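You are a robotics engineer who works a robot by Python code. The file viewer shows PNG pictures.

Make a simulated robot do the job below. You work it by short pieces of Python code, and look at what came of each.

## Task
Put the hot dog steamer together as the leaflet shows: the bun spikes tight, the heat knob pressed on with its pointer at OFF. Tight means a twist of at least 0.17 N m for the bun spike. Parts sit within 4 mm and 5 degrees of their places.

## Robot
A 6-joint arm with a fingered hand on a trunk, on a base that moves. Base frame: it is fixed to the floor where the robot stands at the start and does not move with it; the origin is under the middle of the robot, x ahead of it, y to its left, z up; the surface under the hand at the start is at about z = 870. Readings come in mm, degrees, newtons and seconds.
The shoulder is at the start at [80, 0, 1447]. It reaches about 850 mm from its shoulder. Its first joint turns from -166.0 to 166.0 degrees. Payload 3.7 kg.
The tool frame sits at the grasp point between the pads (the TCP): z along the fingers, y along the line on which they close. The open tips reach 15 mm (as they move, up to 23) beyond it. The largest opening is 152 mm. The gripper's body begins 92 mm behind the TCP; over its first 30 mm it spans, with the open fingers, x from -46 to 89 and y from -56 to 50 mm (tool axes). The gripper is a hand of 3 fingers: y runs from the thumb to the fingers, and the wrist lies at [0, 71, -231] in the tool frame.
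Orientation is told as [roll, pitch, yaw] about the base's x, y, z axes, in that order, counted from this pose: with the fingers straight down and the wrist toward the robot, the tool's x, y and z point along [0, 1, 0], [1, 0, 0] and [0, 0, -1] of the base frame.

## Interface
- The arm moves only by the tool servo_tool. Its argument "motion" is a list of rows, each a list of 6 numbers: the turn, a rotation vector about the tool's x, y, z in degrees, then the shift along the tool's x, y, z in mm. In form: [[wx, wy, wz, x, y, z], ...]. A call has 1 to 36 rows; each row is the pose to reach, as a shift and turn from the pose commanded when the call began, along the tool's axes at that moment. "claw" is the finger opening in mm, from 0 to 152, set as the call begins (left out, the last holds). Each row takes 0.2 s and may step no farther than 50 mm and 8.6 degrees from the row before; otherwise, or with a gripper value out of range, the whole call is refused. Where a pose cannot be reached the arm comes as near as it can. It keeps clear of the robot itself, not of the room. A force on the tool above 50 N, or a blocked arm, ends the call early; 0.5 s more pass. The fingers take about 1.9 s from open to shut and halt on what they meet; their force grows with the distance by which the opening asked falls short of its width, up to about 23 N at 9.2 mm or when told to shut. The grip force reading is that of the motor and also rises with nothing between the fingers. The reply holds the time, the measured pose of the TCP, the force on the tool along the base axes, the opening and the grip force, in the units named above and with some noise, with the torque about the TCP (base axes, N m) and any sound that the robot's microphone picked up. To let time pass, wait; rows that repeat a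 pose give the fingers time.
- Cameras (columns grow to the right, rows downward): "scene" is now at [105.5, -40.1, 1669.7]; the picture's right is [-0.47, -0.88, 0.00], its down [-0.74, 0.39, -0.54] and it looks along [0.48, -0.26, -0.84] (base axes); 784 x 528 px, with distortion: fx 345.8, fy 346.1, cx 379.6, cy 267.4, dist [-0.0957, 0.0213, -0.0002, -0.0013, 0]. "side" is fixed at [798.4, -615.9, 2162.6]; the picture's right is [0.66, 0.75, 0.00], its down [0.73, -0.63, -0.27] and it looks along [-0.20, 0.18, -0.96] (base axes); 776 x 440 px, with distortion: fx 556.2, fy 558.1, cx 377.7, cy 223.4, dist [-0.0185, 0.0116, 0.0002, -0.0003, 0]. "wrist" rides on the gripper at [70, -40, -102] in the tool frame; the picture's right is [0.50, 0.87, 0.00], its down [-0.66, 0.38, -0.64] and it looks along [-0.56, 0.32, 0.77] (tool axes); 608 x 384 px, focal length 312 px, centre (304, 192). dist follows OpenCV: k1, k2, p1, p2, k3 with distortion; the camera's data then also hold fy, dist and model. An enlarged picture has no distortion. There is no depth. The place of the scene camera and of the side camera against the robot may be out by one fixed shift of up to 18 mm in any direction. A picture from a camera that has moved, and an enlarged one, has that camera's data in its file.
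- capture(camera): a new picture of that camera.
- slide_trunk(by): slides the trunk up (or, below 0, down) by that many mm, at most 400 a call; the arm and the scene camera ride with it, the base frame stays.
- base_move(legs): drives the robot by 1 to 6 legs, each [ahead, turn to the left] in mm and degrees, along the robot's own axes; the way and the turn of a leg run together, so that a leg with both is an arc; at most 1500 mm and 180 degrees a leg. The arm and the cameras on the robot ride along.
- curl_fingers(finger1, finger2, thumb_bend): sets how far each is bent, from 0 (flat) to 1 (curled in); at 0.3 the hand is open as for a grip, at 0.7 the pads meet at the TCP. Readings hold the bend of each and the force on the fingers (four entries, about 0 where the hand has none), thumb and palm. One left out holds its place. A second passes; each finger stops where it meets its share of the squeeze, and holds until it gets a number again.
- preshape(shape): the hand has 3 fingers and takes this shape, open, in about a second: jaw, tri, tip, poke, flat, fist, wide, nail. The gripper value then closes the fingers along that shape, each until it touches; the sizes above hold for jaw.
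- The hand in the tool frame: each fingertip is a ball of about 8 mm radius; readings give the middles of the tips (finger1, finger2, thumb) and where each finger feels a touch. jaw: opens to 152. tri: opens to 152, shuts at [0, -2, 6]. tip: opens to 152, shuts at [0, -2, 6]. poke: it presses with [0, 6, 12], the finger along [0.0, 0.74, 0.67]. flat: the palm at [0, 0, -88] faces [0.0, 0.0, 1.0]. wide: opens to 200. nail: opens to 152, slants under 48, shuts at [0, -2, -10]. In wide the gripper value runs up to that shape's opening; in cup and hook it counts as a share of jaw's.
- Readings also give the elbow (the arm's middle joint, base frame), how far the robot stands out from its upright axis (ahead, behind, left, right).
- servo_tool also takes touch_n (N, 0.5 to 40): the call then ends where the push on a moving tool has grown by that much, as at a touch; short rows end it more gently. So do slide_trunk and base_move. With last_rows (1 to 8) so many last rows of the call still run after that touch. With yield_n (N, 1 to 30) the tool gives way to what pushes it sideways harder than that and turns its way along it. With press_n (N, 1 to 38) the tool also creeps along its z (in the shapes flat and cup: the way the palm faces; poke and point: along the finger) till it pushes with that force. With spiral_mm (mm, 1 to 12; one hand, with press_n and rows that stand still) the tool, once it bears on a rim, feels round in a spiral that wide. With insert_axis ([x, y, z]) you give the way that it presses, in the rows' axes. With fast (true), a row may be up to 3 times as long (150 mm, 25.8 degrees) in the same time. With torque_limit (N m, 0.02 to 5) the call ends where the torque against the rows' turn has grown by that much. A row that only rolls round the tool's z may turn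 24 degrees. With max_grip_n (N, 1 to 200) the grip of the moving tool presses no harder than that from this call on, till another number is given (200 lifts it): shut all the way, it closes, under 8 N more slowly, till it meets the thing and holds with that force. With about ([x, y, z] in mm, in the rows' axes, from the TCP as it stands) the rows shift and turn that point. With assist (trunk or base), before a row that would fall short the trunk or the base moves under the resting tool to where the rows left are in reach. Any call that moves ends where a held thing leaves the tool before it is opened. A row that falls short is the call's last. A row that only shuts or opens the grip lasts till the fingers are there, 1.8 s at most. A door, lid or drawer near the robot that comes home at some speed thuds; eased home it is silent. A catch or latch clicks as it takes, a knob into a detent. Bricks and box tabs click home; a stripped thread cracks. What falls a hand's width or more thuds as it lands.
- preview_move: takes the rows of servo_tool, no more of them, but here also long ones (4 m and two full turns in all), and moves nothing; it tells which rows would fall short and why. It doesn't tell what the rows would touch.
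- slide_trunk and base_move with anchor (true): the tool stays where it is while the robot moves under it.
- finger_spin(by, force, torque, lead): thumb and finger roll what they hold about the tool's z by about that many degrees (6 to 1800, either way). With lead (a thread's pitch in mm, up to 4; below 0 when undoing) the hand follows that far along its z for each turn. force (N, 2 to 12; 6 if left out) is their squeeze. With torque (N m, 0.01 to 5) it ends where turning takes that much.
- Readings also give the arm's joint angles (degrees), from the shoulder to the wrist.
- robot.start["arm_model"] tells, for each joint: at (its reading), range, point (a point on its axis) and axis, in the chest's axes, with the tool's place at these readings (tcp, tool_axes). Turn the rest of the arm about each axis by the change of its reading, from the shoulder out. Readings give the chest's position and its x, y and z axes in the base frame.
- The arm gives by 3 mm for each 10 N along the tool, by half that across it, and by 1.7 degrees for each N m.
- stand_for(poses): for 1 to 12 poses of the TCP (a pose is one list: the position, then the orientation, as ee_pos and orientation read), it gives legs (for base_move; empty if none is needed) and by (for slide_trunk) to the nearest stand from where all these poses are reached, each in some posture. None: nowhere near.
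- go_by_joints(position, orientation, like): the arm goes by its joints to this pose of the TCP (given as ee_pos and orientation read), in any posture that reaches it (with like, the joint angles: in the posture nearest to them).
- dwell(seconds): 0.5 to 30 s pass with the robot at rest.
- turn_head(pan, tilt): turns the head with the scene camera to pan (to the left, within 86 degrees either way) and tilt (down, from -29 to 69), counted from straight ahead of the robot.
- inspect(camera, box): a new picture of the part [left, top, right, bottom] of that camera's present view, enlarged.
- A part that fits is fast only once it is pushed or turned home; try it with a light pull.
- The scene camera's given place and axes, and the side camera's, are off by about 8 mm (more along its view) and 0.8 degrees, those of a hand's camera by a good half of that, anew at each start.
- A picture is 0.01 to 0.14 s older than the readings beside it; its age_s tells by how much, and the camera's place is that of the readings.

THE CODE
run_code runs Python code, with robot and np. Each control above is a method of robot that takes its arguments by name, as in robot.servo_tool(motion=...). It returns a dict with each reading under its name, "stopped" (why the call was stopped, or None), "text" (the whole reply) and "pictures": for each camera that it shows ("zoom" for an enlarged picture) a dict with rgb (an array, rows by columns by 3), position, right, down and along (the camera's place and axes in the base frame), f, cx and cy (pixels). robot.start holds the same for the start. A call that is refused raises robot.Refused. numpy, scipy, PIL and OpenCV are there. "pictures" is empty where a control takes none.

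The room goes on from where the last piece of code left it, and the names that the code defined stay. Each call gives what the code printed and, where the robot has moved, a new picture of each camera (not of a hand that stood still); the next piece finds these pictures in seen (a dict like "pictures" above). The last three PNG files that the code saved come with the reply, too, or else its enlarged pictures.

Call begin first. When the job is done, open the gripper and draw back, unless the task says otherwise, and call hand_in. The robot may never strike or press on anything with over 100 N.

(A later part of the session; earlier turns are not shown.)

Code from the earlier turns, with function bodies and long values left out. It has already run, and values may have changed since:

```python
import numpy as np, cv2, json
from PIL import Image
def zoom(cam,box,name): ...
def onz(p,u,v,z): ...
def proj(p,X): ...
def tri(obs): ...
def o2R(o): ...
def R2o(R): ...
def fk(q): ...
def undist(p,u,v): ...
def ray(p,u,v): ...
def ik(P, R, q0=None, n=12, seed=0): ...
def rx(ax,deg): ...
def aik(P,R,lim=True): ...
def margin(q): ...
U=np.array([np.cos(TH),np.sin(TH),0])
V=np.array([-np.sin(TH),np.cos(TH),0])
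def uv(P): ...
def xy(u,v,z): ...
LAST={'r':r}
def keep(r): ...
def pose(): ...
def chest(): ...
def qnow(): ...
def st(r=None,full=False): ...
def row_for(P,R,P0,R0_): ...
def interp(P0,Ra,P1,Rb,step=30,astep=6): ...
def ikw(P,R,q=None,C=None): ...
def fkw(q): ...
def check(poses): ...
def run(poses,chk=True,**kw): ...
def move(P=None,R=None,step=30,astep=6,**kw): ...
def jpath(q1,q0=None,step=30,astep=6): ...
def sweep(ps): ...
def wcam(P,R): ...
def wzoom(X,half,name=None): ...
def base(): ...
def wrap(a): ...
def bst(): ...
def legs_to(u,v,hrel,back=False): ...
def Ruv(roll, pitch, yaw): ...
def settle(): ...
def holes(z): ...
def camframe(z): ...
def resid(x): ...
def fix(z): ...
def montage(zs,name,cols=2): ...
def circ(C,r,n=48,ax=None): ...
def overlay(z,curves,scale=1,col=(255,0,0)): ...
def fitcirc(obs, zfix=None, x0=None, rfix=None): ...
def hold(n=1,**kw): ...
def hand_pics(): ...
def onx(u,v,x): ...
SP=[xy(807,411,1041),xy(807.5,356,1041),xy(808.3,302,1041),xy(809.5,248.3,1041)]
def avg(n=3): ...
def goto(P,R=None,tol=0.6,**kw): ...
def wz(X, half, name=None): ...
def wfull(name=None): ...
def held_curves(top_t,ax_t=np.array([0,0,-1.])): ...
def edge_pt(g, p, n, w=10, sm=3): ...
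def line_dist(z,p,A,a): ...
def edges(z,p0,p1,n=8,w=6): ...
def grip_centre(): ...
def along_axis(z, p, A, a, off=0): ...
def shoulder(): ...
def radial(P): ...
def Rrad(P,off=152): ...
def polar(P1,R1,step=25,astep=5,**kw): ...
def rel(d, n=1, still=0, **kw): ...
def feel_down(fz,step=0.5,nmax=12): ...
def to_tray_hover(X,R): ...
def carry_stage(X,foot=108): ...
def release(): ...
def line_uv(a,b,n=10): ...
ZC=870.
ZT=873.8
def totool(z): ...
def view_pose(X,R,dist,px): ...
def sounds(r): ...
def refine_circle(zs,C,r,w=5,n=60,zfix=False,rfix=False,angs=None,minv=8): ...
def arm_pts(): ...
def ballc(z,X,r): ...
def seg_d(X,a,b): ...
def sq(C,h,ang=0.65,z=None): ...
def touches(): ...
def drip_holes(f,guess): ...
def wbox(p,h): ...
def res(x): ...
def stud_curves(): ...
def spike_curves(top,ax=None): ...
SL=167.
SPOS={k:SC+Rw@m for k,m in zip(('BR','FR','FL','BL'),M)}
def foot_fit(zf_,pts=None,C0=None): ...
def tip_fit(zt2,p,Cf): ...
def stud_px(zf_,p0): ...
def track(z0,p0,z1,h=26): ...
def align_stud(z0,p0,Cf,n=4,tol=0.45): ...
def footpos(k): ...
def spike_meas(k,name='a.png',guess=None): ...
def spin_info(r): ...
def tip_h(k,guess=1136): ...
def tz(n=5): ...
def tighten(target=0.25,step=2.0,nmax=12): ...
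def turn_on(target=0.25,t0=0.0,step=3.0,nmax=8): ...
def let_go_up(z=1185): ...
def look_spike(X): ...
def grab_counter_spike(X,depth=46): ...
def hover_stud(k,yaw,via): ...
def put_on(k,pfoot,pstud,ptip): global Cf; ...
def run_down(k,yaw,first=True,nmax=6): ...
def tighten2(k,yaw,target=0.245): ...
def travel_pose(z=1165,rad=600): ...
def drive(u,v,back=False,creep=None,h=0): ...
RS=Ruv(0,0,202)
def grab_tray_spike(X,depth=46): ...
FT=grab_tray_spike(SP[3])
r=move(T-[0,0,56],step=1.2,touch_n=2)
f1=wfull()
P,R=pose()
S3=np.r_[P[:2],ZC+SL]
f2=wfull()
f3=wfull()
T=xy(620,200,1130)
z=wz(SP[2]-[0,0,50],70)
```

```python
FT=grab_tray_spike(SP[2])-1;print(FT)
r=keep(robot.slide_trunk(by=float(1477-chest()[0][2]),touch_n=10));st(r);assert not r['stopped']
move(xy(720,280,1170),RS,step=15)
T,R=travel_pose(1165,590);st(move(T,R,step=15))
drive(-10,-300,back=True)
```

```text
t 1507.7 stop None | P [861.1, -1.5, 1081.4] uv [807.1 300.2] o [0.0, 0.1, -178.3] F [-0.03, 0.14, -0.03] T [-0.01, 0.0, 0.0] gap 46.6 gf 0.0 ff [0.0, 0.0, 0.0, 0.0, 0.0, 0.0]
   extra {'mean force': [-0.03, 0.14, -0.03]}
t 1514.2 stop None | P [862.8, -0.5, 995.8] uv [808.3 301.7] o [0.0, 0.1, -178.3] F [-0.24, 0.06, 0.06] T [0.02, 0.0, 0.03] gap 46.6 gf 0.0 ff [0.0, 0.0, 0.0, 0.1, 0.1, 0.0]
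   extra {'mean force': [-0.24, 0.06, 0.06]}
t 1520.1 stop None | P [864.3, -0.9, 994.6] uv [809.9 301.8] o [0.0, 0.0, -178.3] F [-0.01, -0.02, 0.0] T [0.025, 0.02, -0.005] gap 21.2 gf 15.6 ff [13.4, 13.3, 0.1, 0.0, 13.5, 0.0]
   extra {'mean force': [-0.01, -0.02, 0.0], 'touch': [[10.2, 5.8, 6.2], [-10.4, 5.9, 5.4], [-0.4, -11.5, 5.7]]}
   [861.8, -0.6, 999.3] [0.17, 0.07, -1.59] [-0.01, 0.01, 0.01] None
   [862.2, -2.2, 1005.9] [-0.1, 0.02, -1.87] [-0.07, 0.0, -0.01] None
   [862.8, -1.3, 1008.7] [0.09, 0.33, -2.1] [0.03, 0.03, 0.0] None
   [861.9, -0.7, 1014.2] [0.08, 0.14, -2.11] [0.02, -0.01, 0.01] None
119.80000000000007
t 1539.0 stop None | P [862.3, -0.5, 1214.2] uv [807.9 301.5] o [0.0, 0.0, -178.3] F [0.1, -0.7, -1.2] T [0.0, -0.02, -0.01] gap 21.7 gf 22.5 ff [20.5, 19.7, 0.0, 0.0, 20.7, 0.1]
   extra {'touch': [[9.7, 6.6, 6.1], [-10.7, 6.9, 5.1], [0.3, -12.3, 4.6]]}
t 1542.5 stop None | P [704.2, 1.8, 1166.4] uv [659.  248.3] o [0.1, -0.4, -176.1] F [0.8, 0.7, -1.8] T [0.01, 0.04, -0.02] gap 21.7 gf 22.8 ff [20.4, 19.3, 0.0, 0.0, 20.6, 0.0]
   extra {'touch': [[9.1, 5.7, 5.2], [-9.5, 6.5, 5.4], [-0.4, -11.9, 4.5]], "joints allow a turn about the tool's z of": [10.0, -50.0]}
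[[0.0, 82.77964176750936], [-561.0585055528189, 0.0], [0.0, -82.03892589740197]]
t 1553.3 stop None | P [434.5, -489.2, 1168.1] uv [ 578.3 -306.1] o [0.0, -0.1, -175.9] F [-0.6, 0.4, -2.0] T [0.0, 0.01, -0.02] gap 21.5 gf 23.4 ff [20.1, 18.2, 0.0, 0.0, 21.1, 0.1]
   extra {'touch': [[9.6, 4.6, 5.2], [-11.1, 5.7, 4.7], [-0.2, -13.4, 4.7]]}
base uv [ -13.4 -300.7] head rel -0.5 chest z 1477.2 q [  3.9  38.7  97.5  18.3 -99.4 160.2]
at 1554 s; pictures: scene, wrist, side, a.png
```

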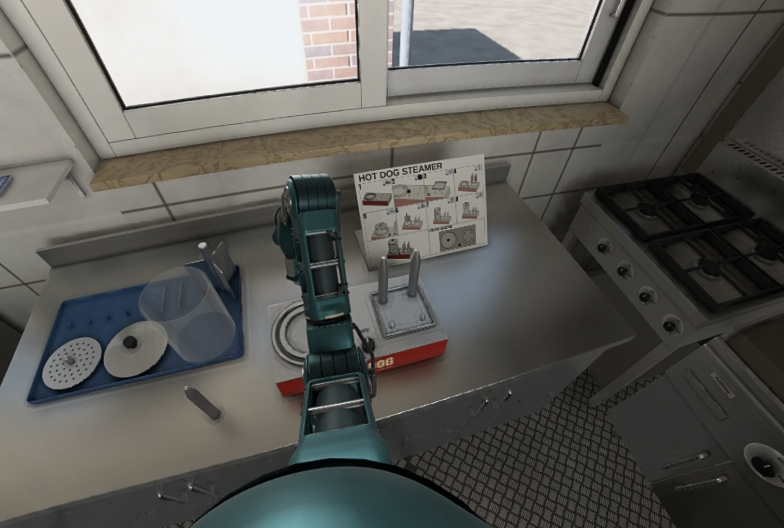

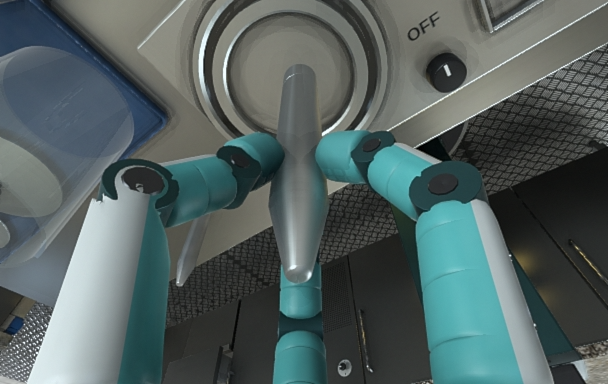

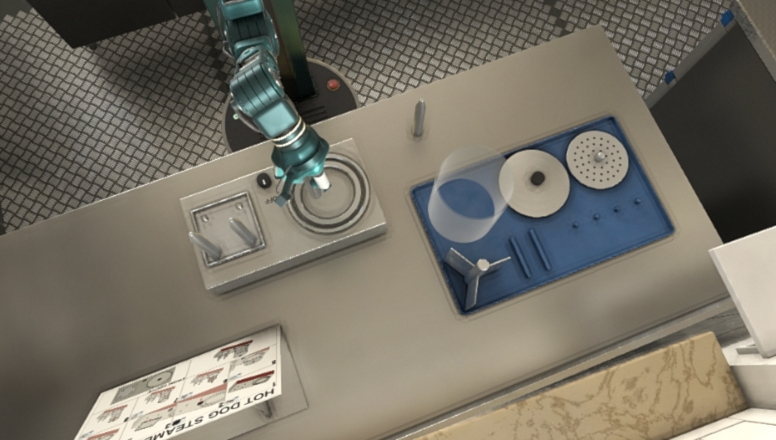

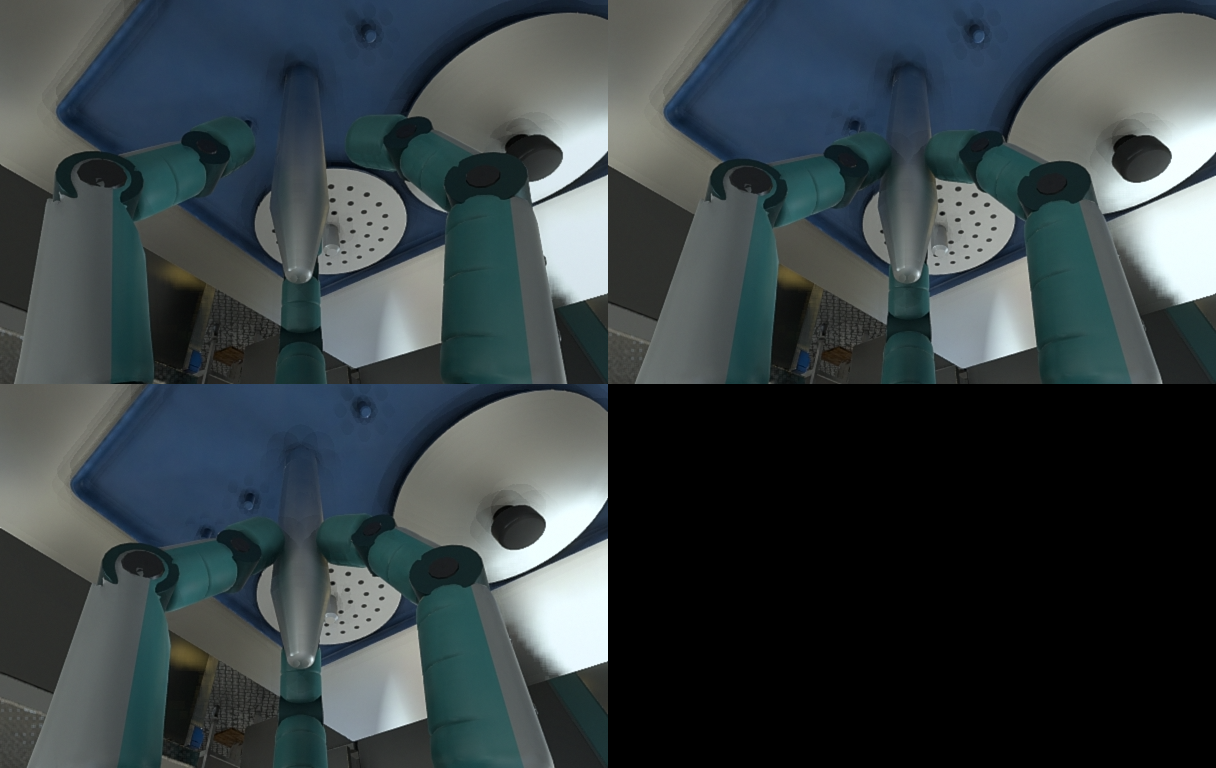

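```python
def hover_stud(k,yaw,via):
    for u,v,zz,y in via:
        T=xy(u,v,zz+FT);r=move(T,Ruv(0,0,y),step=15,astep=4);assert not r['stopped']
    T=SPOS[k]+[0,0,FT+52];R=Ruv(0,0,yaw)
    r=move(T,R,step=10,touch_n=5);assert not r['stopped'];avg(2);st();print(qnow())
    P,R=pose()
    zf_=wz(P-[0,0,FT+20],30);zt2=wz(P+[0,0,SL-FT],13)
    montage([zf_,zt2],'a.png');return zf_,zt2
zf_,zt2=hover_stud('FR',203,[(520,-400,1012,200),(515,-480,1015,200)])
```

```text
t 1562.4 stop None | P [295.15, -704.05, 1154.05] uv [ 523.  -556.1] o [0.0, 0.1, -178.1] F [0.14, -0.04, -1.66] T [0.005, 0.025, -0.01] gap 20.9 gf 23.2 ff [20.8, 19.2, 0.0, 0.0, 21.5, 0.1]
   extra {'mean force': [0.14, -0.04, -1.66], 'touch': [[10.2, 6.1, 5.3], [-10.7, 4.2, 5.9], [0.3, -13.0, 5.0]]}
[  35.2   41.9   87.    34.  -102.4  137.3]
at 1562 s; pictures: scene, wrist, side, a.png
```

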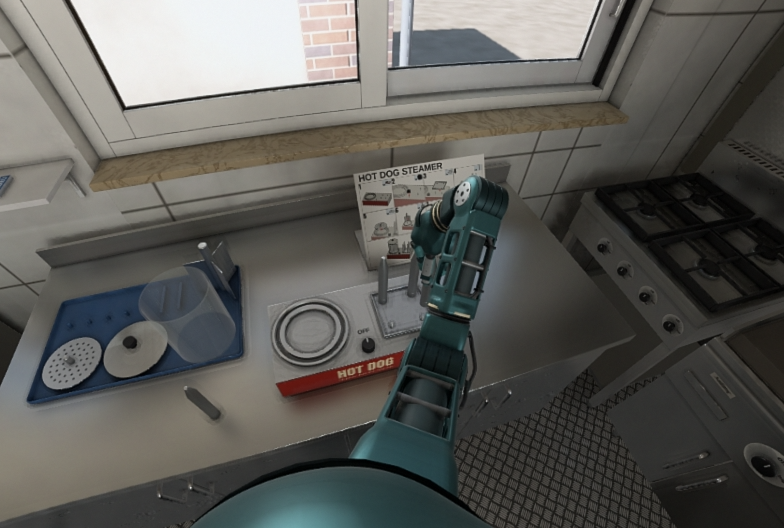

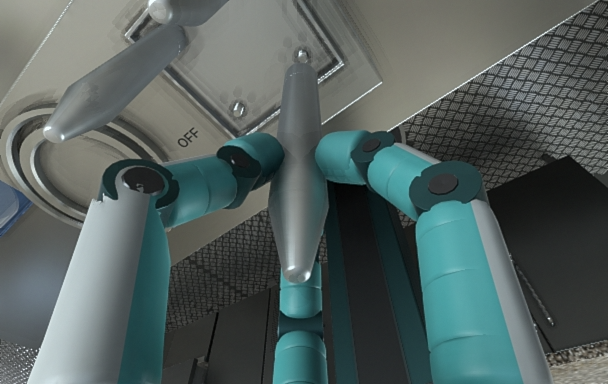

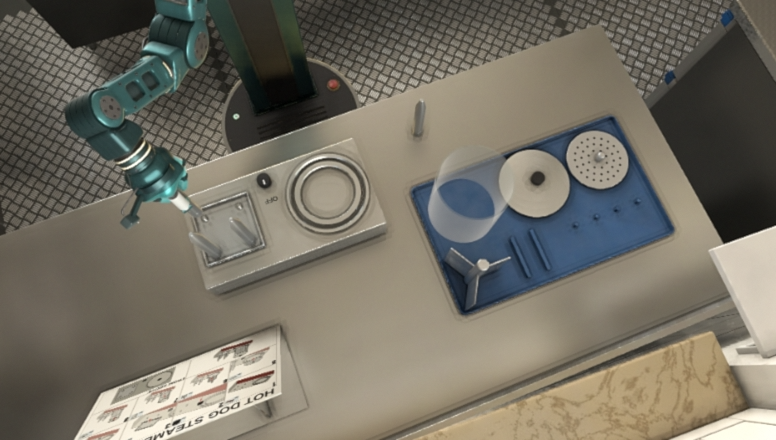

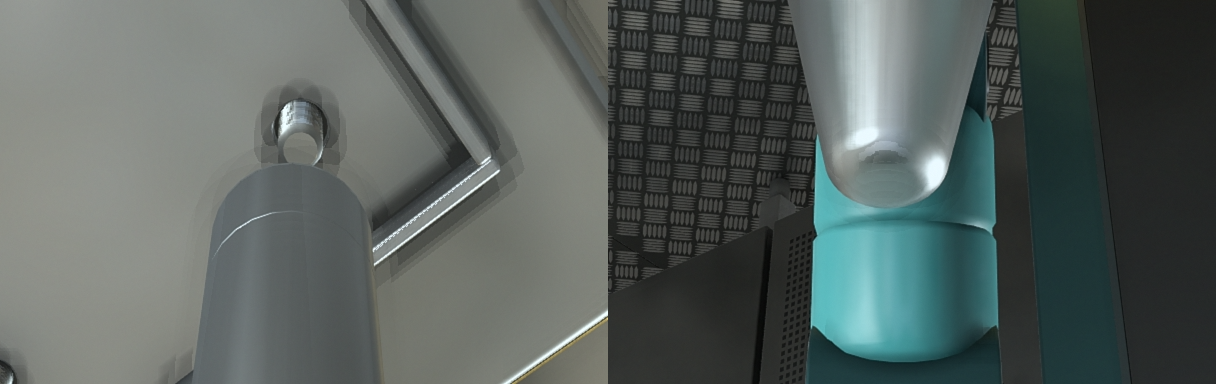

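```python
put_on('FR',[(214,222),(241,179),(292,163),(340,180),(367,222)],(300,150),(888-608,180))
```

```text
[  1.8   -0.45 119.8 ] 0.08589247749273632 17
tip [  0.48  -0.17 -45.09] [ -1.24  -0.31 -47.17] lean deg (u,v) [-0.36  0.35]
stud [ 522.01 -557.16  981.8 ] [ 521.19 -555.45  981.77] off [-2.31  0.35  0.  ]
off2 [-0.55  0.31  0.  ] 0.946406900882721
None [ 0.9 -1.7  4.6]
t 1571.2 stop None | P [295.8, -703.3, 1091.3] uv [ 523.4 -555.2] o [-0.1, 0.0, -178.1] F [0.21, -0.09, -1.84] T [-0.01, 0.0, 0.01] gap 21.3 gf 23.2 ff [21.1, 19.6, 0.0, 0.0, 22.0, 0.1]
   extra {'mean force': [0.21, -0.09, -1.84], 'touch': [[8.7, 6.5, 4.6], [-9.9, 4.5, 5.1], [-0.7, -13.2, 6.1]]}
the force on the tool changed by as much as was asked; the commanded pose is now the measured one [] [  3.2  -1.  -10.3]
at 1571 s; pictures: scene, wrist, side, 1335_zoom.png
```

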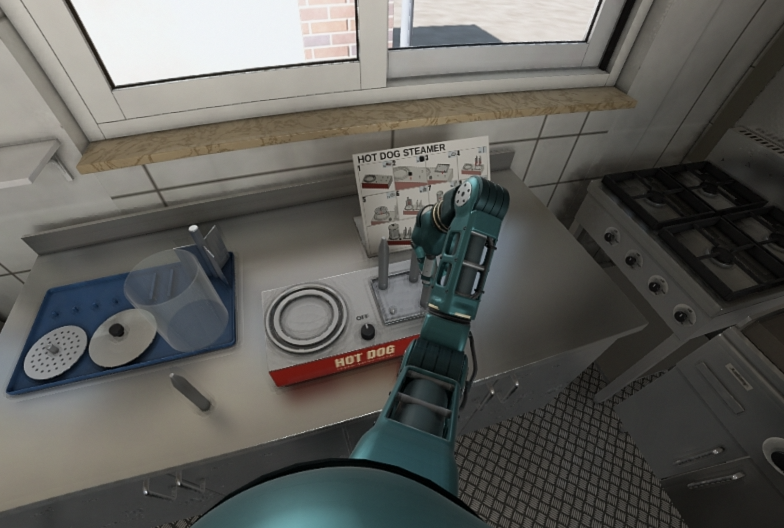

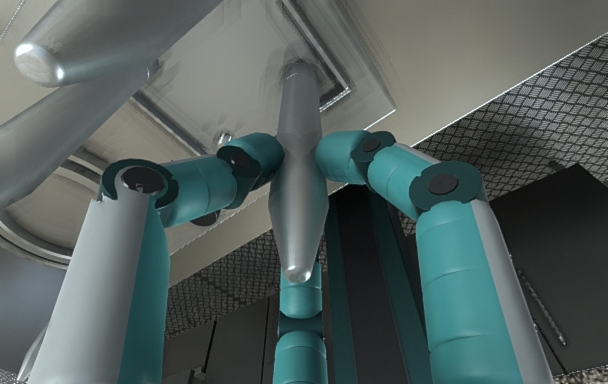

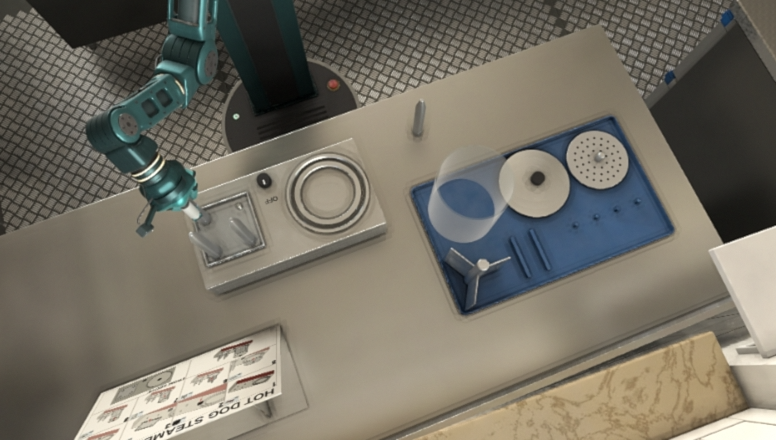

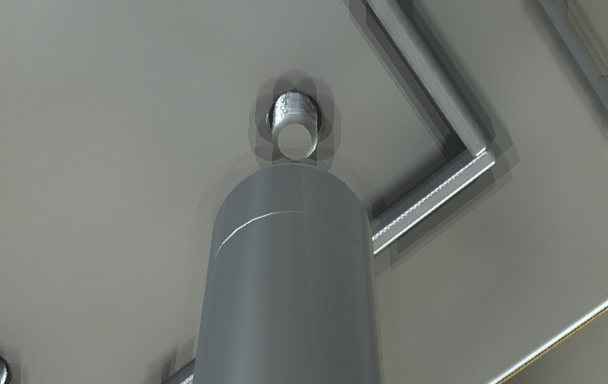

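```python
OFFS=1.1*U-1.2*V
for k in SPOS: SPOS[k]=SPOS[k]+OFFS
run_down('FR',203)
```

```text
z 1091.2 [-0.29, 0.16, -0.57] [-0.005, 0.015, 0.025]
  z 1091.1 [0.58, 0.3, 2.7] [0.03, -0.015, 0.0]
{'stopped': None, 'mean force': [0.0, 0.05, -0.06], 'fingers rolled': 260.0, 'strokes': 9} t 1639.9 [294.0, -703.0, 1086.7] [-0.6, 0.4, 161.9] []
{'stopped': None, 'mean force': [-0.09, 0.17, -0.09], 'fingers rolled': 260.0, 'strokes': 9} t 1709.6 [293.0, -704.5, 1088.1] [-1.2, -0.3, 162.0] []
{'stopped': None, 'mean force': [-0.36, -0.07, 0.09], 'fingers rolled': 260.0, 'strokes': 9} t 1781.8 [293.1, -703.0, 1087.4] [-1.3, -0.7, 161.6] []
{'stopped': None, 'mean force': [-0.37, 0.22, -0.1], 'fingers rolled': 260.0, 'strokes': 9} t 1853.1 [293.6, -703.8, 1087.9] [-1.6, 0.0, 162.1] []
{'stopped': 'the twist at the wrist rose to the torque asked for', 'mean force': [-0.22, -0.25, -0.13], 'fingers rolled': 118.0, 'strokes': 6} t 1906.9 [293.0, -705.1, 1087.0] [-0.7, -1.0, 158.5] []
total 1158.0
at 1915 s; pictures: scene, wrist, side, a.png
```

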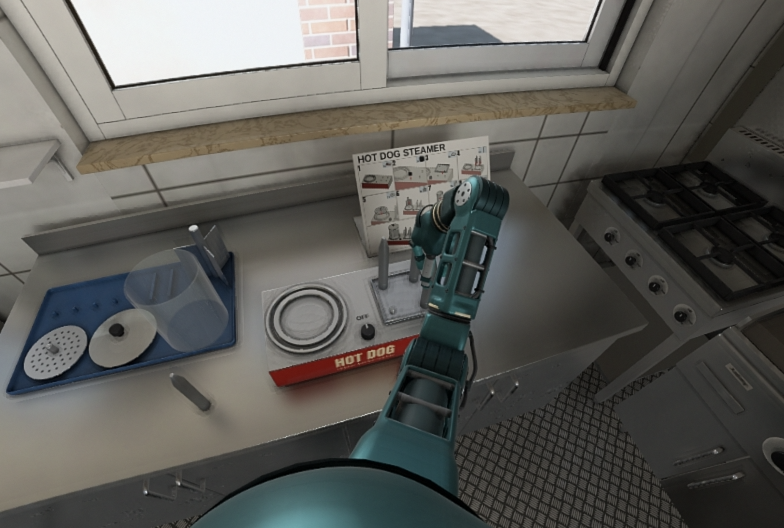

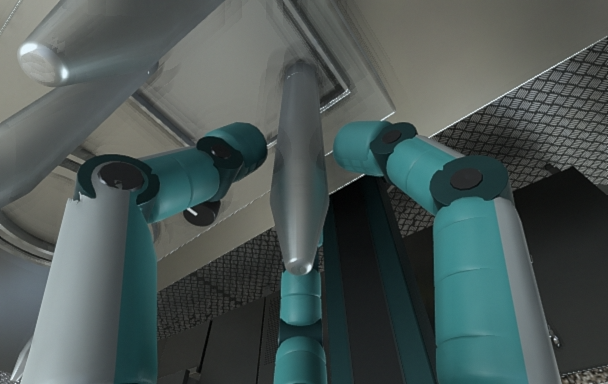

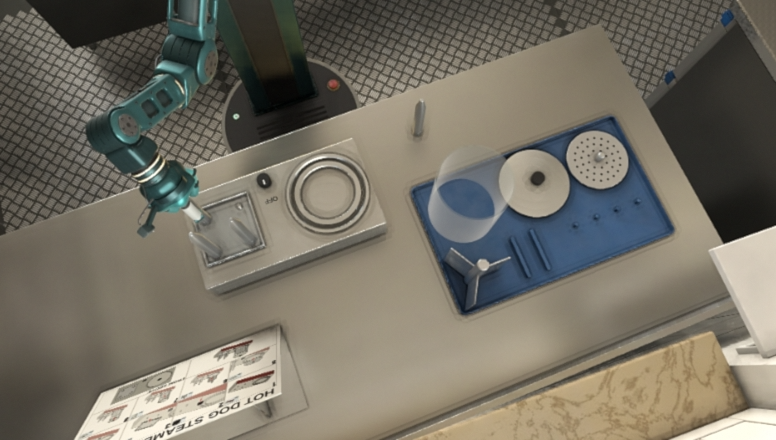

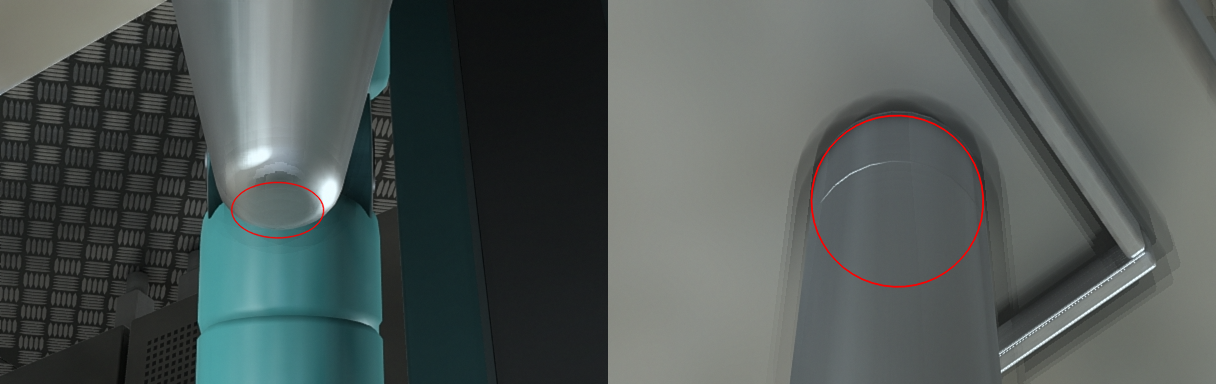

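```python
tighten2('FR',212)
let_go_up(1178)
hold(3,claw=46)
T=xy(560,-250,1165);st(polar(T,Rrad(T,205)))
S3=S3+2*U
T=S3+[0,0,45];RB=Rrad(T,203)
st(polar(T+[0,0,10],RB))
st(goto(T,RB,tol=1.2))
z=look_spike(S3)
```

```text
gripped -0.008 [-0.2  0.3 -0. ] 22.8 20.4 [18.9, 21.2, 0.0, 0.1, 22.5, 0.1]
yaw -171.5 Tz 0.155 [-1.2  1.2 -2.5] None []
yaw -174.4 Tz 0.16 [-2.3  0.1 -2.7] None []
yaw -177.5 Tz 0.178 [-1.5  1.3 -2.8] None []
yaw 179.9 Tz 0.212 [-3.1  2.6 -3.2] None []
yaw 176.7 Tz 0.223 [-2.9  2.5 -3.5] None []
yaw 173.8 Tz 0.24 [-2.9  2.9 -3. ] None []
yaw 171.0 Tz 0.273 [-2.4  2.5 -2.9] None []
final (0.24875, array([-2.7,  2.6, -3. ]), [])
t 1957.8 stop None | P [293.5, -705.3, 1092.4] uv [ 521.9 -557.8] o [-0.1, -0.1, 170.6] F [-0.2, -0.28, -0.14] T [0.01, -0.02, 0.0] gap 34.9 gf 0.1 ff [0.0, 0.1, 0.0, 0.0, 0.0, 0.1]
   extra {'mean force': [-0.2, -0.28, -0.14]}
t 1963.8 stop None | P [293.7, -706.8, 1178.3] uv [ 522.6 -559.2] o [0.0, -0.1, 170.5] F [1.0, 0.1, 0.4] T [0.04, 0.01, 0.01] gap 34.9 gf 0.0 ff [0.0, 0.0, 0.1, 0.0, 0.0, 0.0]
   extra {"joints allow a turn about the tool's z of": [30.0, -30.0]}
t 1968.0 stop None | P [439.4, -429.0, 1164.4] uv [ 561.8 -248. ] o [0.2, -0.2, -169.8] F [0.3, 0.1, -0.2] T [-0.01, 0.01, 0.01] gap 44.9 gf 0.1 ff [0.0, 0.0, 0.1, 0.0, 0.0, 0.1]
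   extra {"joints allow a turn about the tool's z of": [10.0, -50.0]}
t 1971.0 stop None | P [416.6, -175.5, 1094.6] uv [451.7 -18.5] o [0.0, 0.2, -141.1] F [0.8, 0.0, 0.6] T [0.01, 0.0, -0.01] gap 44.9 gf 0.1 ff [0.0, 0.0, 0.0, 0.1, 0.0, 0.0]
   extra {"joints allow a turn about the tool's z of": [10.0, -60.0]}
t 1975.3 stop None | P [416.87, -172.6, 1081.9] uv [450.9 -15.7] o [0.1, 0.1, -140.9] F [-0.14, -0.04, 0.14] T [0.003, -0.003, 0.003] gap 44.9 gf 0.0 ff [0.0, 0.0, 0.1, 0.0, 0.0, 0.0]
   extra {'mean force': [-0.14, -0.04, 0.14]}
at 1975 s; pictures: scene, wrist, side, a.png
```

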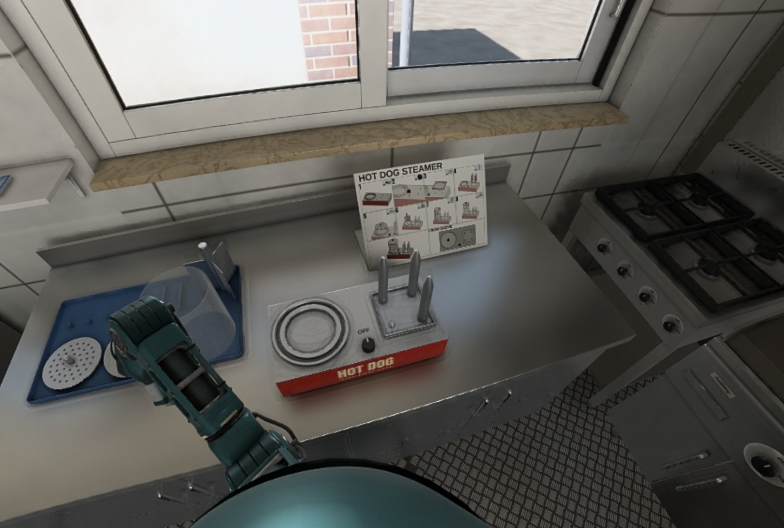

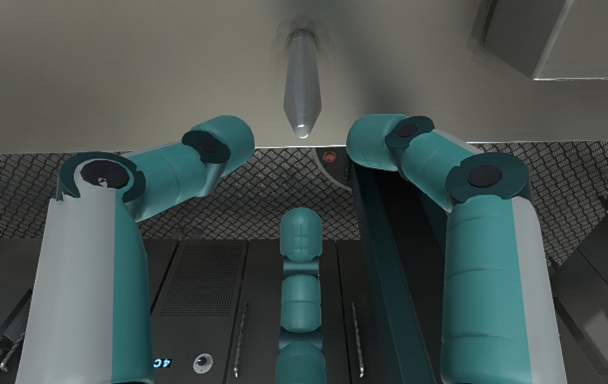

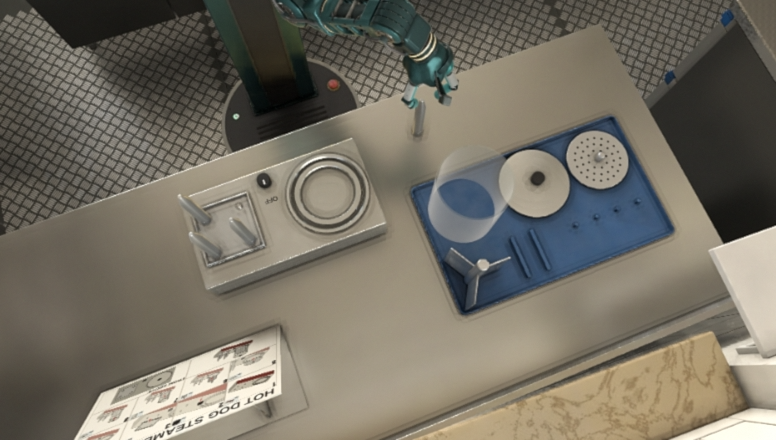

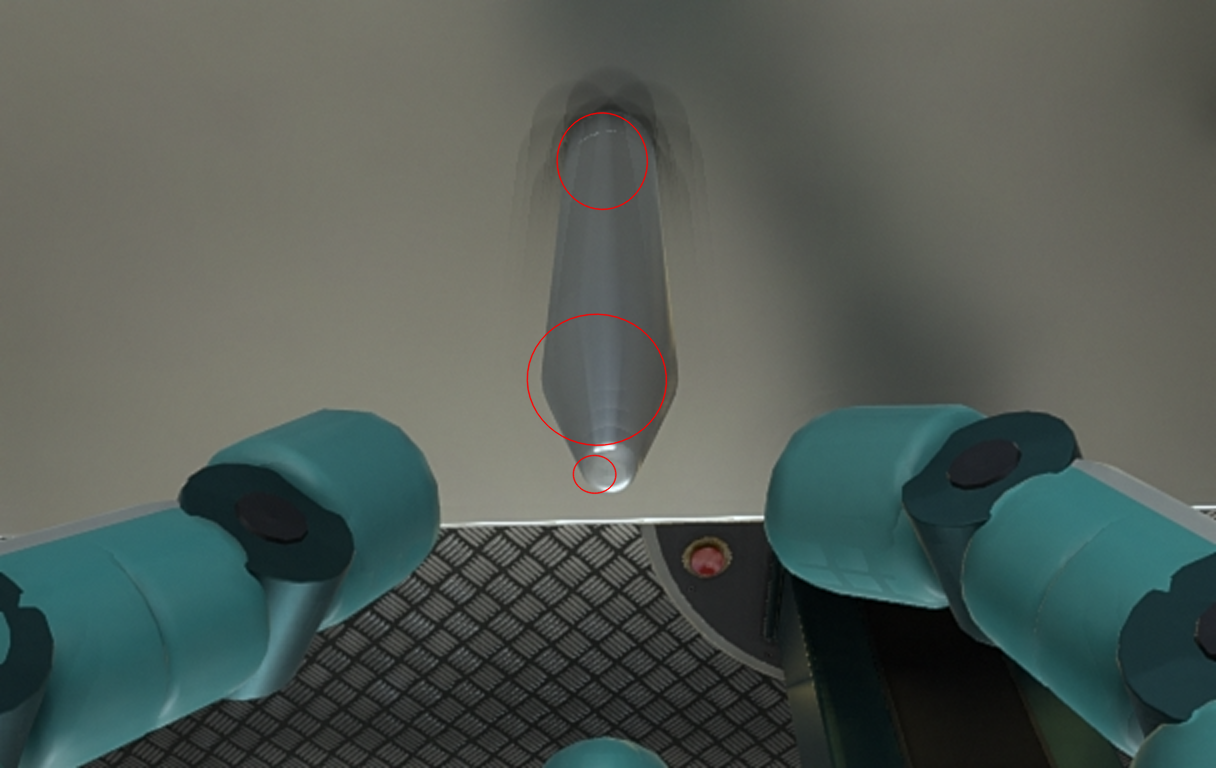

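```python
S3=onz(z,609/2,473/2,ZC+SL);print(uv(S3))
FT=grab_counter_spike(S3)
T=xy(520,-100,1140);r=polar(T,Rrad(T,205),step=18)
T=xy(550,-330,1140);r=polar(T,Rrad(T,205),step=18)
zf_,zt2=hover_stud('FL',195,[(522,-410,1015,195)])
```

```text
[ 452.11  -17.23 1037.  ]
t 1987.7 stop None | P [416.0, -172.8, 990.7] uv [450.2 -16.2] o [0.1, 0.05, -140.9] F [0.08, 0.04, 0.22] T [0.02, 0.015, -0.03] gap 17.5 gf 17.1 ff [14.7, 15.0, 0.0, 0.0, 14.0, 0.0]
   extra {'mean force': [0.08, 0.04, 0.22], 'touch': [[11.4, 7.4, 4.4], [-10.8, 7.2, 5.6], [-0.1, -9.3, 5.6]]}
foot at 120.5
t 1994.0 stop None | P [418.0, -172.6, 1078.7] uv [452.  -15.3] o [0.1, 0.1, -140.9] F [-0.7, 0.6, -3.0] T [-0.01, 0.0, 0.02] gap 17.5 gf 23.1 ff [21.6, 21.4, 0.0, 0.0, 20.1, 0.0]
   extra {'touch': [[11.1, 8.4, 4.4], [-10.9, 7.1, 6.0], [0.1, -7.1, 6.0]]}
t 2005.5 stop None | P [322.2, -627.9, 1154.95] uv [ 521.7 -475.3] o [0.0, 0.2, 174.6] F [-0.15, -0.06, -1.78] T [0.0, -0.015, 0.015] gap 17.3 gf 22.4 ff [21.9, 22.1, 0.0, 0.0, 17.5, 0.1]
   extra {'mean force': [-0.15, -0.06, -1.78], 'touch': [[10.6, 7.3, 5.4], [-11.0, 6.8, 6.3], [0.0, -8.9, 6.2]]}
[  25.9   35.6  101.8   26.1 -103.5  152.5]
at 2005 s; pictures: scene, wrist, side, a.png
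```

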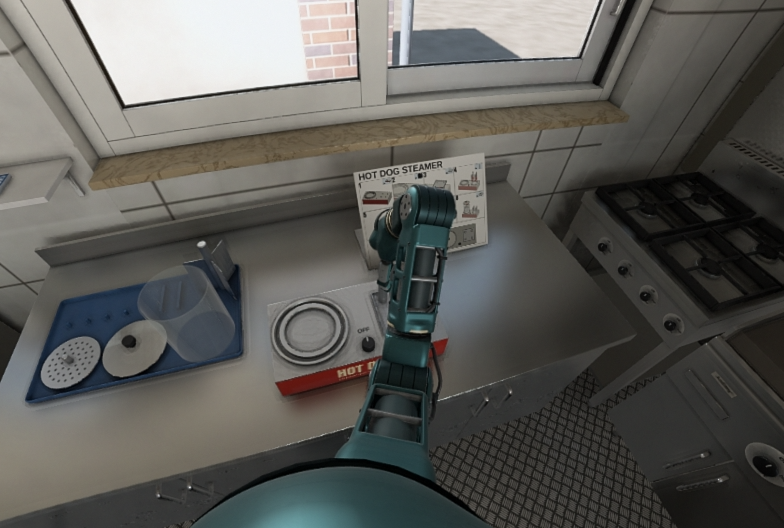

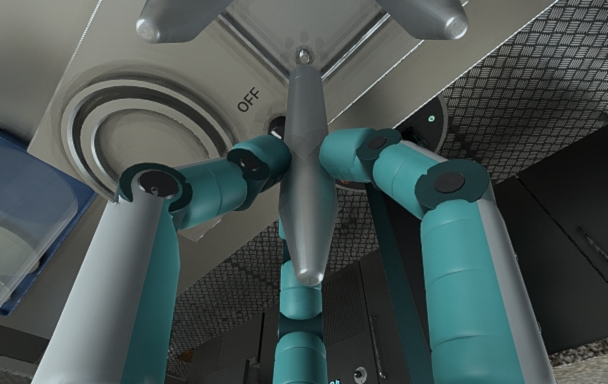

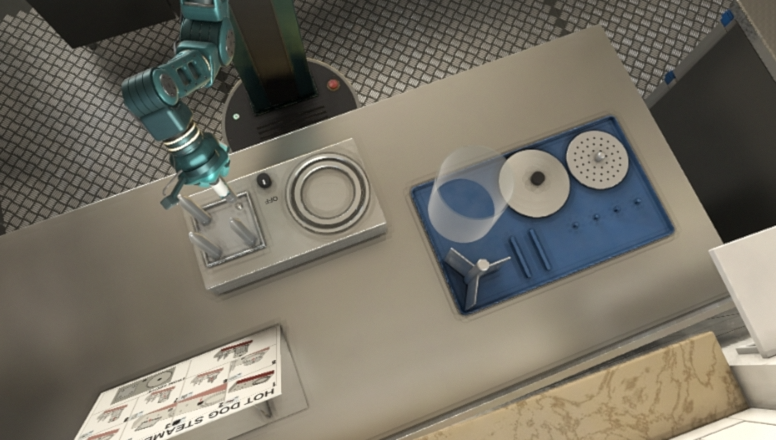

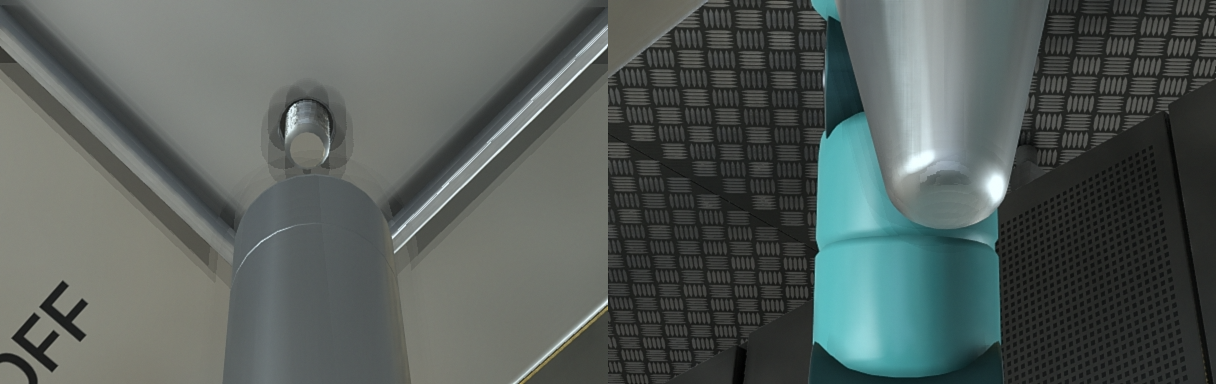

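```python
put_on('FL',[(236,234),(263,190),(313,174),(361,191),(389,234)],(307,150),(947-608,201))
```

```text
[  1.93   3.33 120.5 ] 0.07651086342846192 17
tip [  1.56   3.85 -45.37] [  0.13   2.97 -46.49] lean deg (u,v) [-0.4   0.02]
stud [ 519.78 -476.82  981.8 ] [ 521.45 -476.65  981.77] off [0.4 1.1 0. ]
off2 [-0.17  0.42  0.  ] 0.945518434047699
None [-1.6 -0.3  4.7]
t 2013.6 stop None | P [324.4, -626.7, 1091.5] uv [ 523.3 -473.4] o [0.0, 0.2, 174.6] F [1.39, -0.11, -2.09] T [0.01, -0.03, 0.01] gap 17.2 gf 22.7 ff [22.2, 22.3, 0.0, 0.0, 17.7, 0.1]
   extra {'mean force': [1.39, -0.11, -2.09], 'touch': [[11.0, 7.6, 5.3], [-11.0, 6.8, 5.7], [0.2, -8.5, 5.7]]}
the force on the tool changed by as much as was asked; the commanded pose is now the measured one [] [ -0.4   0.6 -10.8]
at 2014 s; pictures: scene, wrist, side, 1510_zoom.png
```

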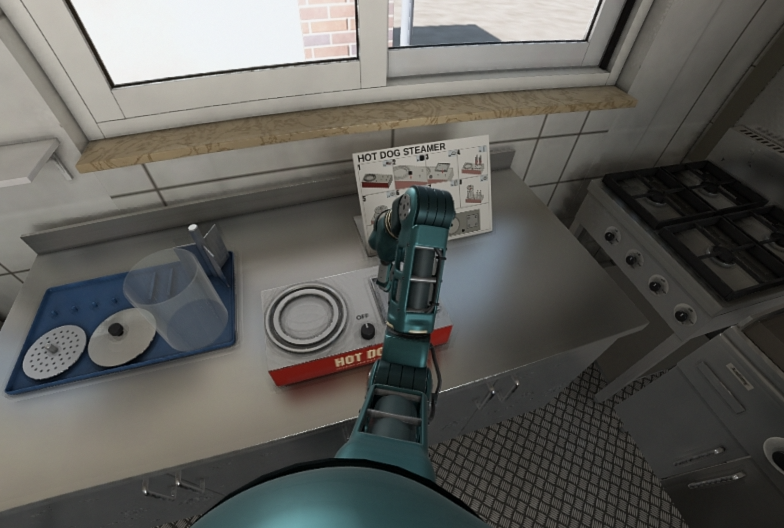

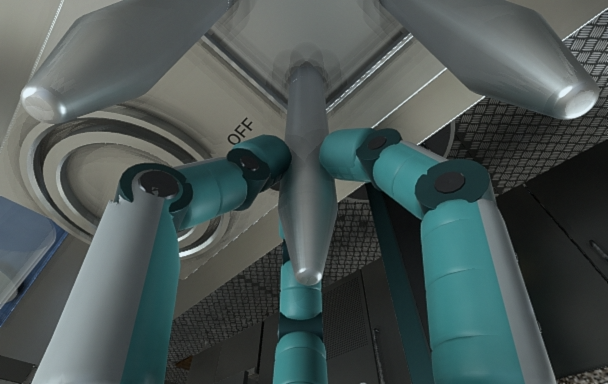

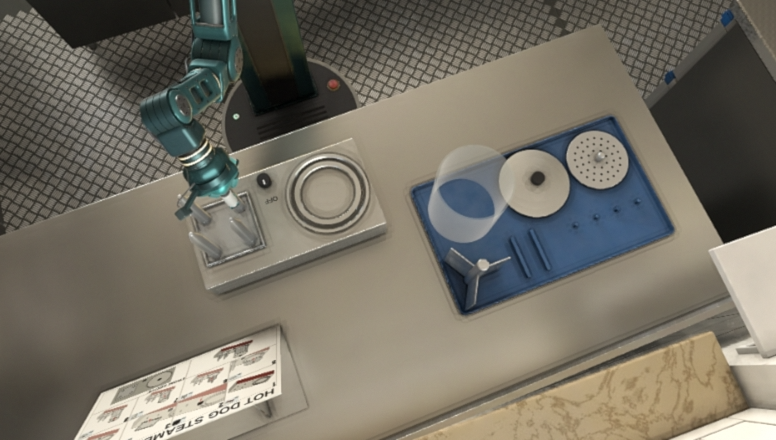

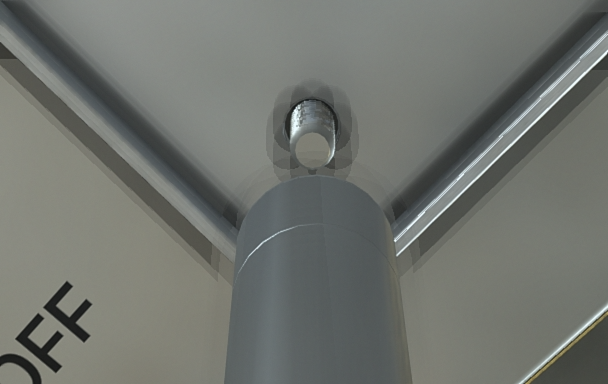

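```python
SPOS['FL']=SPOS['FL']-1.0*U+0.2*V
feel_down(-0.5,nmax=5)
hold(3,claw=0,max_grip_n=4);hold(4,claw=36)
run_down('FL',195,first=False,nmax=7)
```

```text
z 1091.4 [1.94, -1.3, 0.33] [0.01, -0.01, 0.005]
{'stopped': 'the wrist has no room to roll', 'mean force': [0.94, 0.06, 0.1], 'touch': [[11.0, 4.8, 6.3], [-10.3, 4.9, 6.4], [-0.1, -12.6, 5.9]], 'fingers rolled': 0.0, 'strokes': 0} t 2028.2 [321.2, -626.5, 1090.9] [-0.2, -0.1, 174.5] []
total 0.0
at 2036 s; pictures: scene, wrist, side, a.png
```

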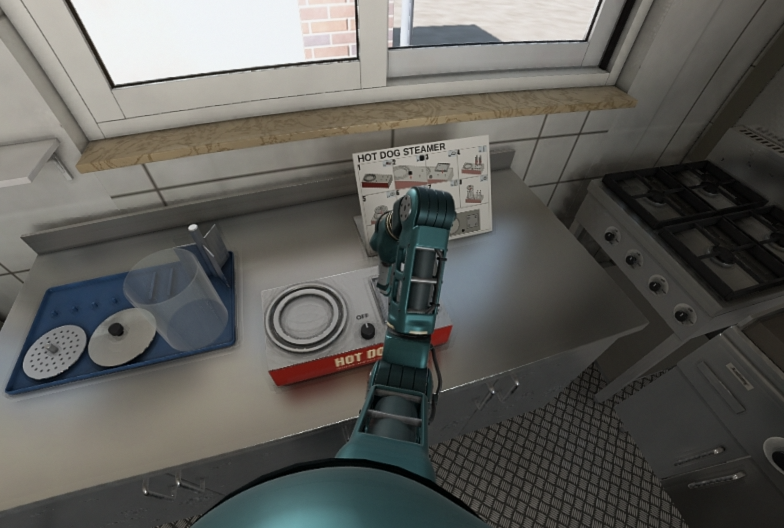

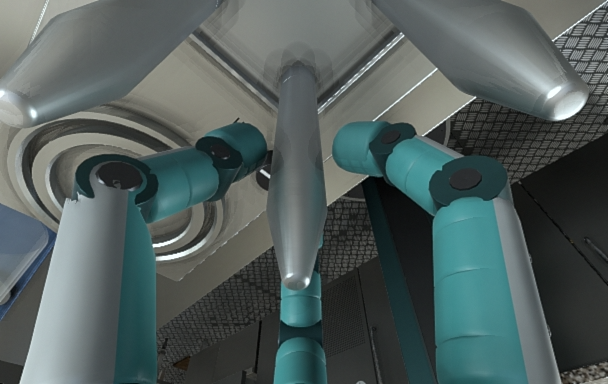

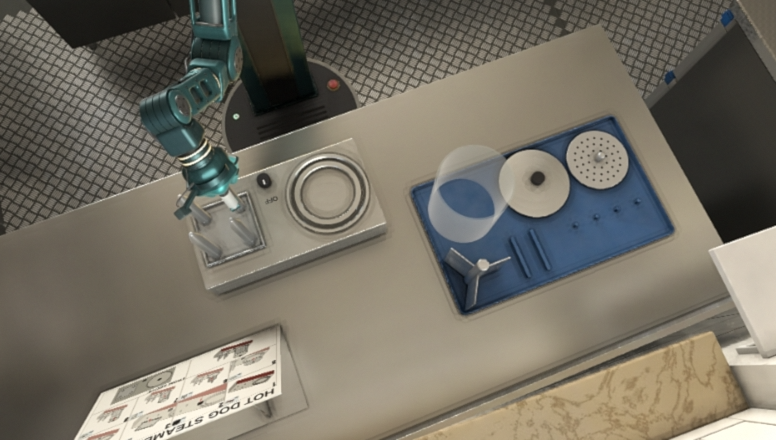

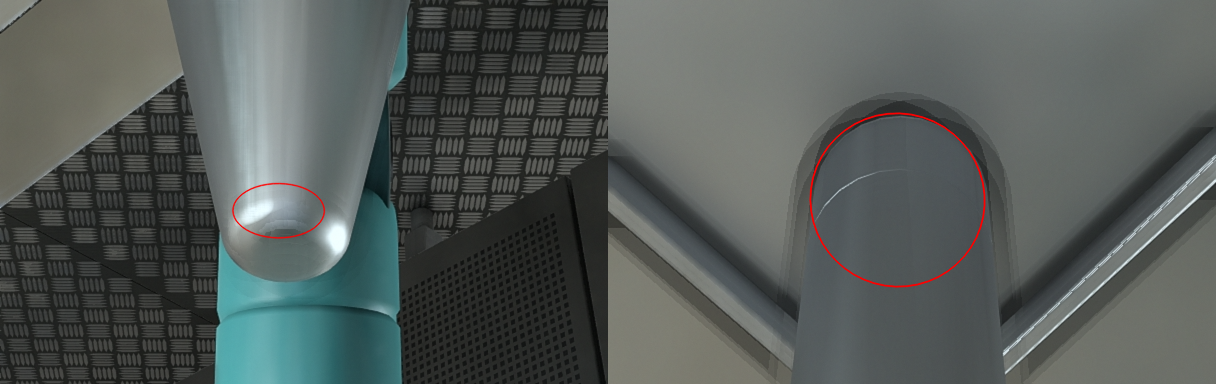

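```python
import inspect as _i
st()
print(SPOS)
```

```text
t 2036.2 stop None | P [319.9, -629.47, 1089.4] uv [ 520.1 -477.6] o [0.2, -0.3, 174.5] F [-0.03, -0.19, 0.11] T [-0.013, -0.01, -0.003] gap 34.8 gf 0.0 ff [0.0, 0.0, 0.0, 0.1, 0.0, 0.0]
   extra {'mean force': [-0.03, -0.19, 0.11]}
{'BR': array([ 369.5 , -731.54,  981.77]), 'FR': array([ 294.27, -704.31,  981.77]), 'FL': array([ 320.64, -628.55,  981.77]), 'BL': array([ 396.73, -656.32,  981.77])}
at 2036 s; pictures: none, as the robot has not moved
```

```python
print(qnow(), chest()[0], shoulder())
print([ (j['range']) for j in robot.start['arm_model']['joints']] if 'joints' in robot.start['arm_model'] else robot.start['arm_model'])
```

```text
[  25.9   35.3  101.3   25.6 -103.4  151.9] [-117.3  -277.93 1412.7 ] [ -42.77 -306.71 1412.8 ]
{'at': [-11.71, 49.33, 0.0, 26.66, 8.29, -115.17, 12.56], 'range': [[-164.0, 164.0], [-66.0, 124.0], [0.0, 0.0], [2.0, 147.0], [-164.0, 164.0], [-115.0, 55.0], [-172.0, 172.0]], 'point': [[79.9, -0.1, 98.3], [79.9, -0.1, 0.1], [156.0, 15.7, -66.7], [355.8, 57.1, -195.8], [427.1, 71.9, -250.0], [596.1, 106.9, -293.1], [551.1, 106.9, -346.7]], 'axis': [[0.0, 0.0, -1.0], [0.2029, -0.9792, 0.0], [0.0, 0.0, 0.0], [0.2029, -0.9792, 0.0], [0.9501, 0.1969, -0.242], [0.1666, -0.9761, -0.1399], [-0.6428, 0.0001, -0.7661]], 'slides': [False, False, False, False, False, False, False], 'tcp': [525.4, 106.9, -523.7], 'tool_axes': [[0.0, 1.0, 0.0], [1.0, 0.0, 0.0], [0.0, 0.0, -1.0]]}
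at 2036 s; pictures: none, as the robot has not moved
```

```python
c,A=chest()
T=np.r_[SPOS['FL'][:2],1090]
for dz in [0,30,60]:
  for du in [0,-40,-80,-120]:
    C=(c+[0,0,dz]+U*du,A)
    out=[]
    for z in (1090,1084):
        T[2]=z
        ok=[y for y in range(150,300,2) if (lambda q:q is not None and q[5]>0 and q[5]<170 and q[4]>-113)(ikw(T,Ruv(0,0,y),C=C))]
        out.append((min(ok),max(ok)) if ok else None)
    print(dz,du,out)
for k in SPOS:
    T=np.r_[SPOS[k][:2],1090]
    ok=[y for y in range(150,300,2) if (lambda q:q is not None and q[5]>0 and q[5]<170 and q[4]>-113)(ikw(T,Ruv(0,0,y)))]
    print(k,min(ok),max(ok),radial(T),np.hypot(*(T-shoulder())[:2]))
```

```text
0 0 [(172, 226), (172, 228)]
0 -40 [(174, 240), (174, 240)]
0 -80 [(174, 280), (174, 262)]
0 -120 [(174, 250), (174, 248)]
30 0 [(172, 234), (172, 236)]
30 -40 [(172, 248), (172, 248)]
30 -80 [(174, 276), (174, 276)]
30 -120 [(174, 246), (174, 244)]
60 0 [(170, 242), (170, 244)]
60 -40 [(172, 256), (172, 258)]
60 -80 [(172, 270), (172, 268)]
60 -120 [(172, 240), (172, 238)]
BR 166 246 -25.3600645651008 591.9784657301972
FR 164 230 -29.212476420462238 521.2282695165139
FL 172 226 -21.02881183621305 485.4279945931203
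BL 174 282 -18.001382758175016 561.5842286223999
at 2036 s; pictures: none, as the robot has not moved
```

```python
hold(3,claw=40)
r=keep(robot.slide_trunk(by=60,anchor=True,touch_n=4));st(r);avg(2);print(chest()[0])
r=goto(np.r_[SPOS['FL'][:2],1091],Ruv(0,0,197),tol=1.0,touch_n=4);st(r);print(chest()[0],qnow())
spike_meas('FL','a.png',1137.5)
```

```text
t 2041.3 stop None | P [319.5, -629.1, 1088.6] uv [ 519.6 -477.4] o [0.2, -0.3, 174.5] F [-0.3, -0.9, 0.0] T [0.03, -0.01, 0.03] gap 40.7 gf 0.1 ff [0.1, 0.0, 0.1, 0.0, 0.0, 0.1]
[-118.1 -278.3 1471.9]
t 2044.5 stop None | P [321.33, -628.9, 1091.2] uv [ 521.2 -476.5] o [0.0, 0.2, 176.5] F [0.18, -0.15, -0.02] T [0.003, 0.017, 0.01] gap 40.7 gf 0.1 ff [0.0, 0.0, 0.0, 0.1, 0.0, 0.0]
   extra {'mean force': [0.18, -0.15, -0.02]}
[-118.1 -278.3 1471.9] [ 26.4  29.9  96.7  26.7 -94.6 146.1]
at 2045 s; pictures: scene, wrist, side, a.png
```

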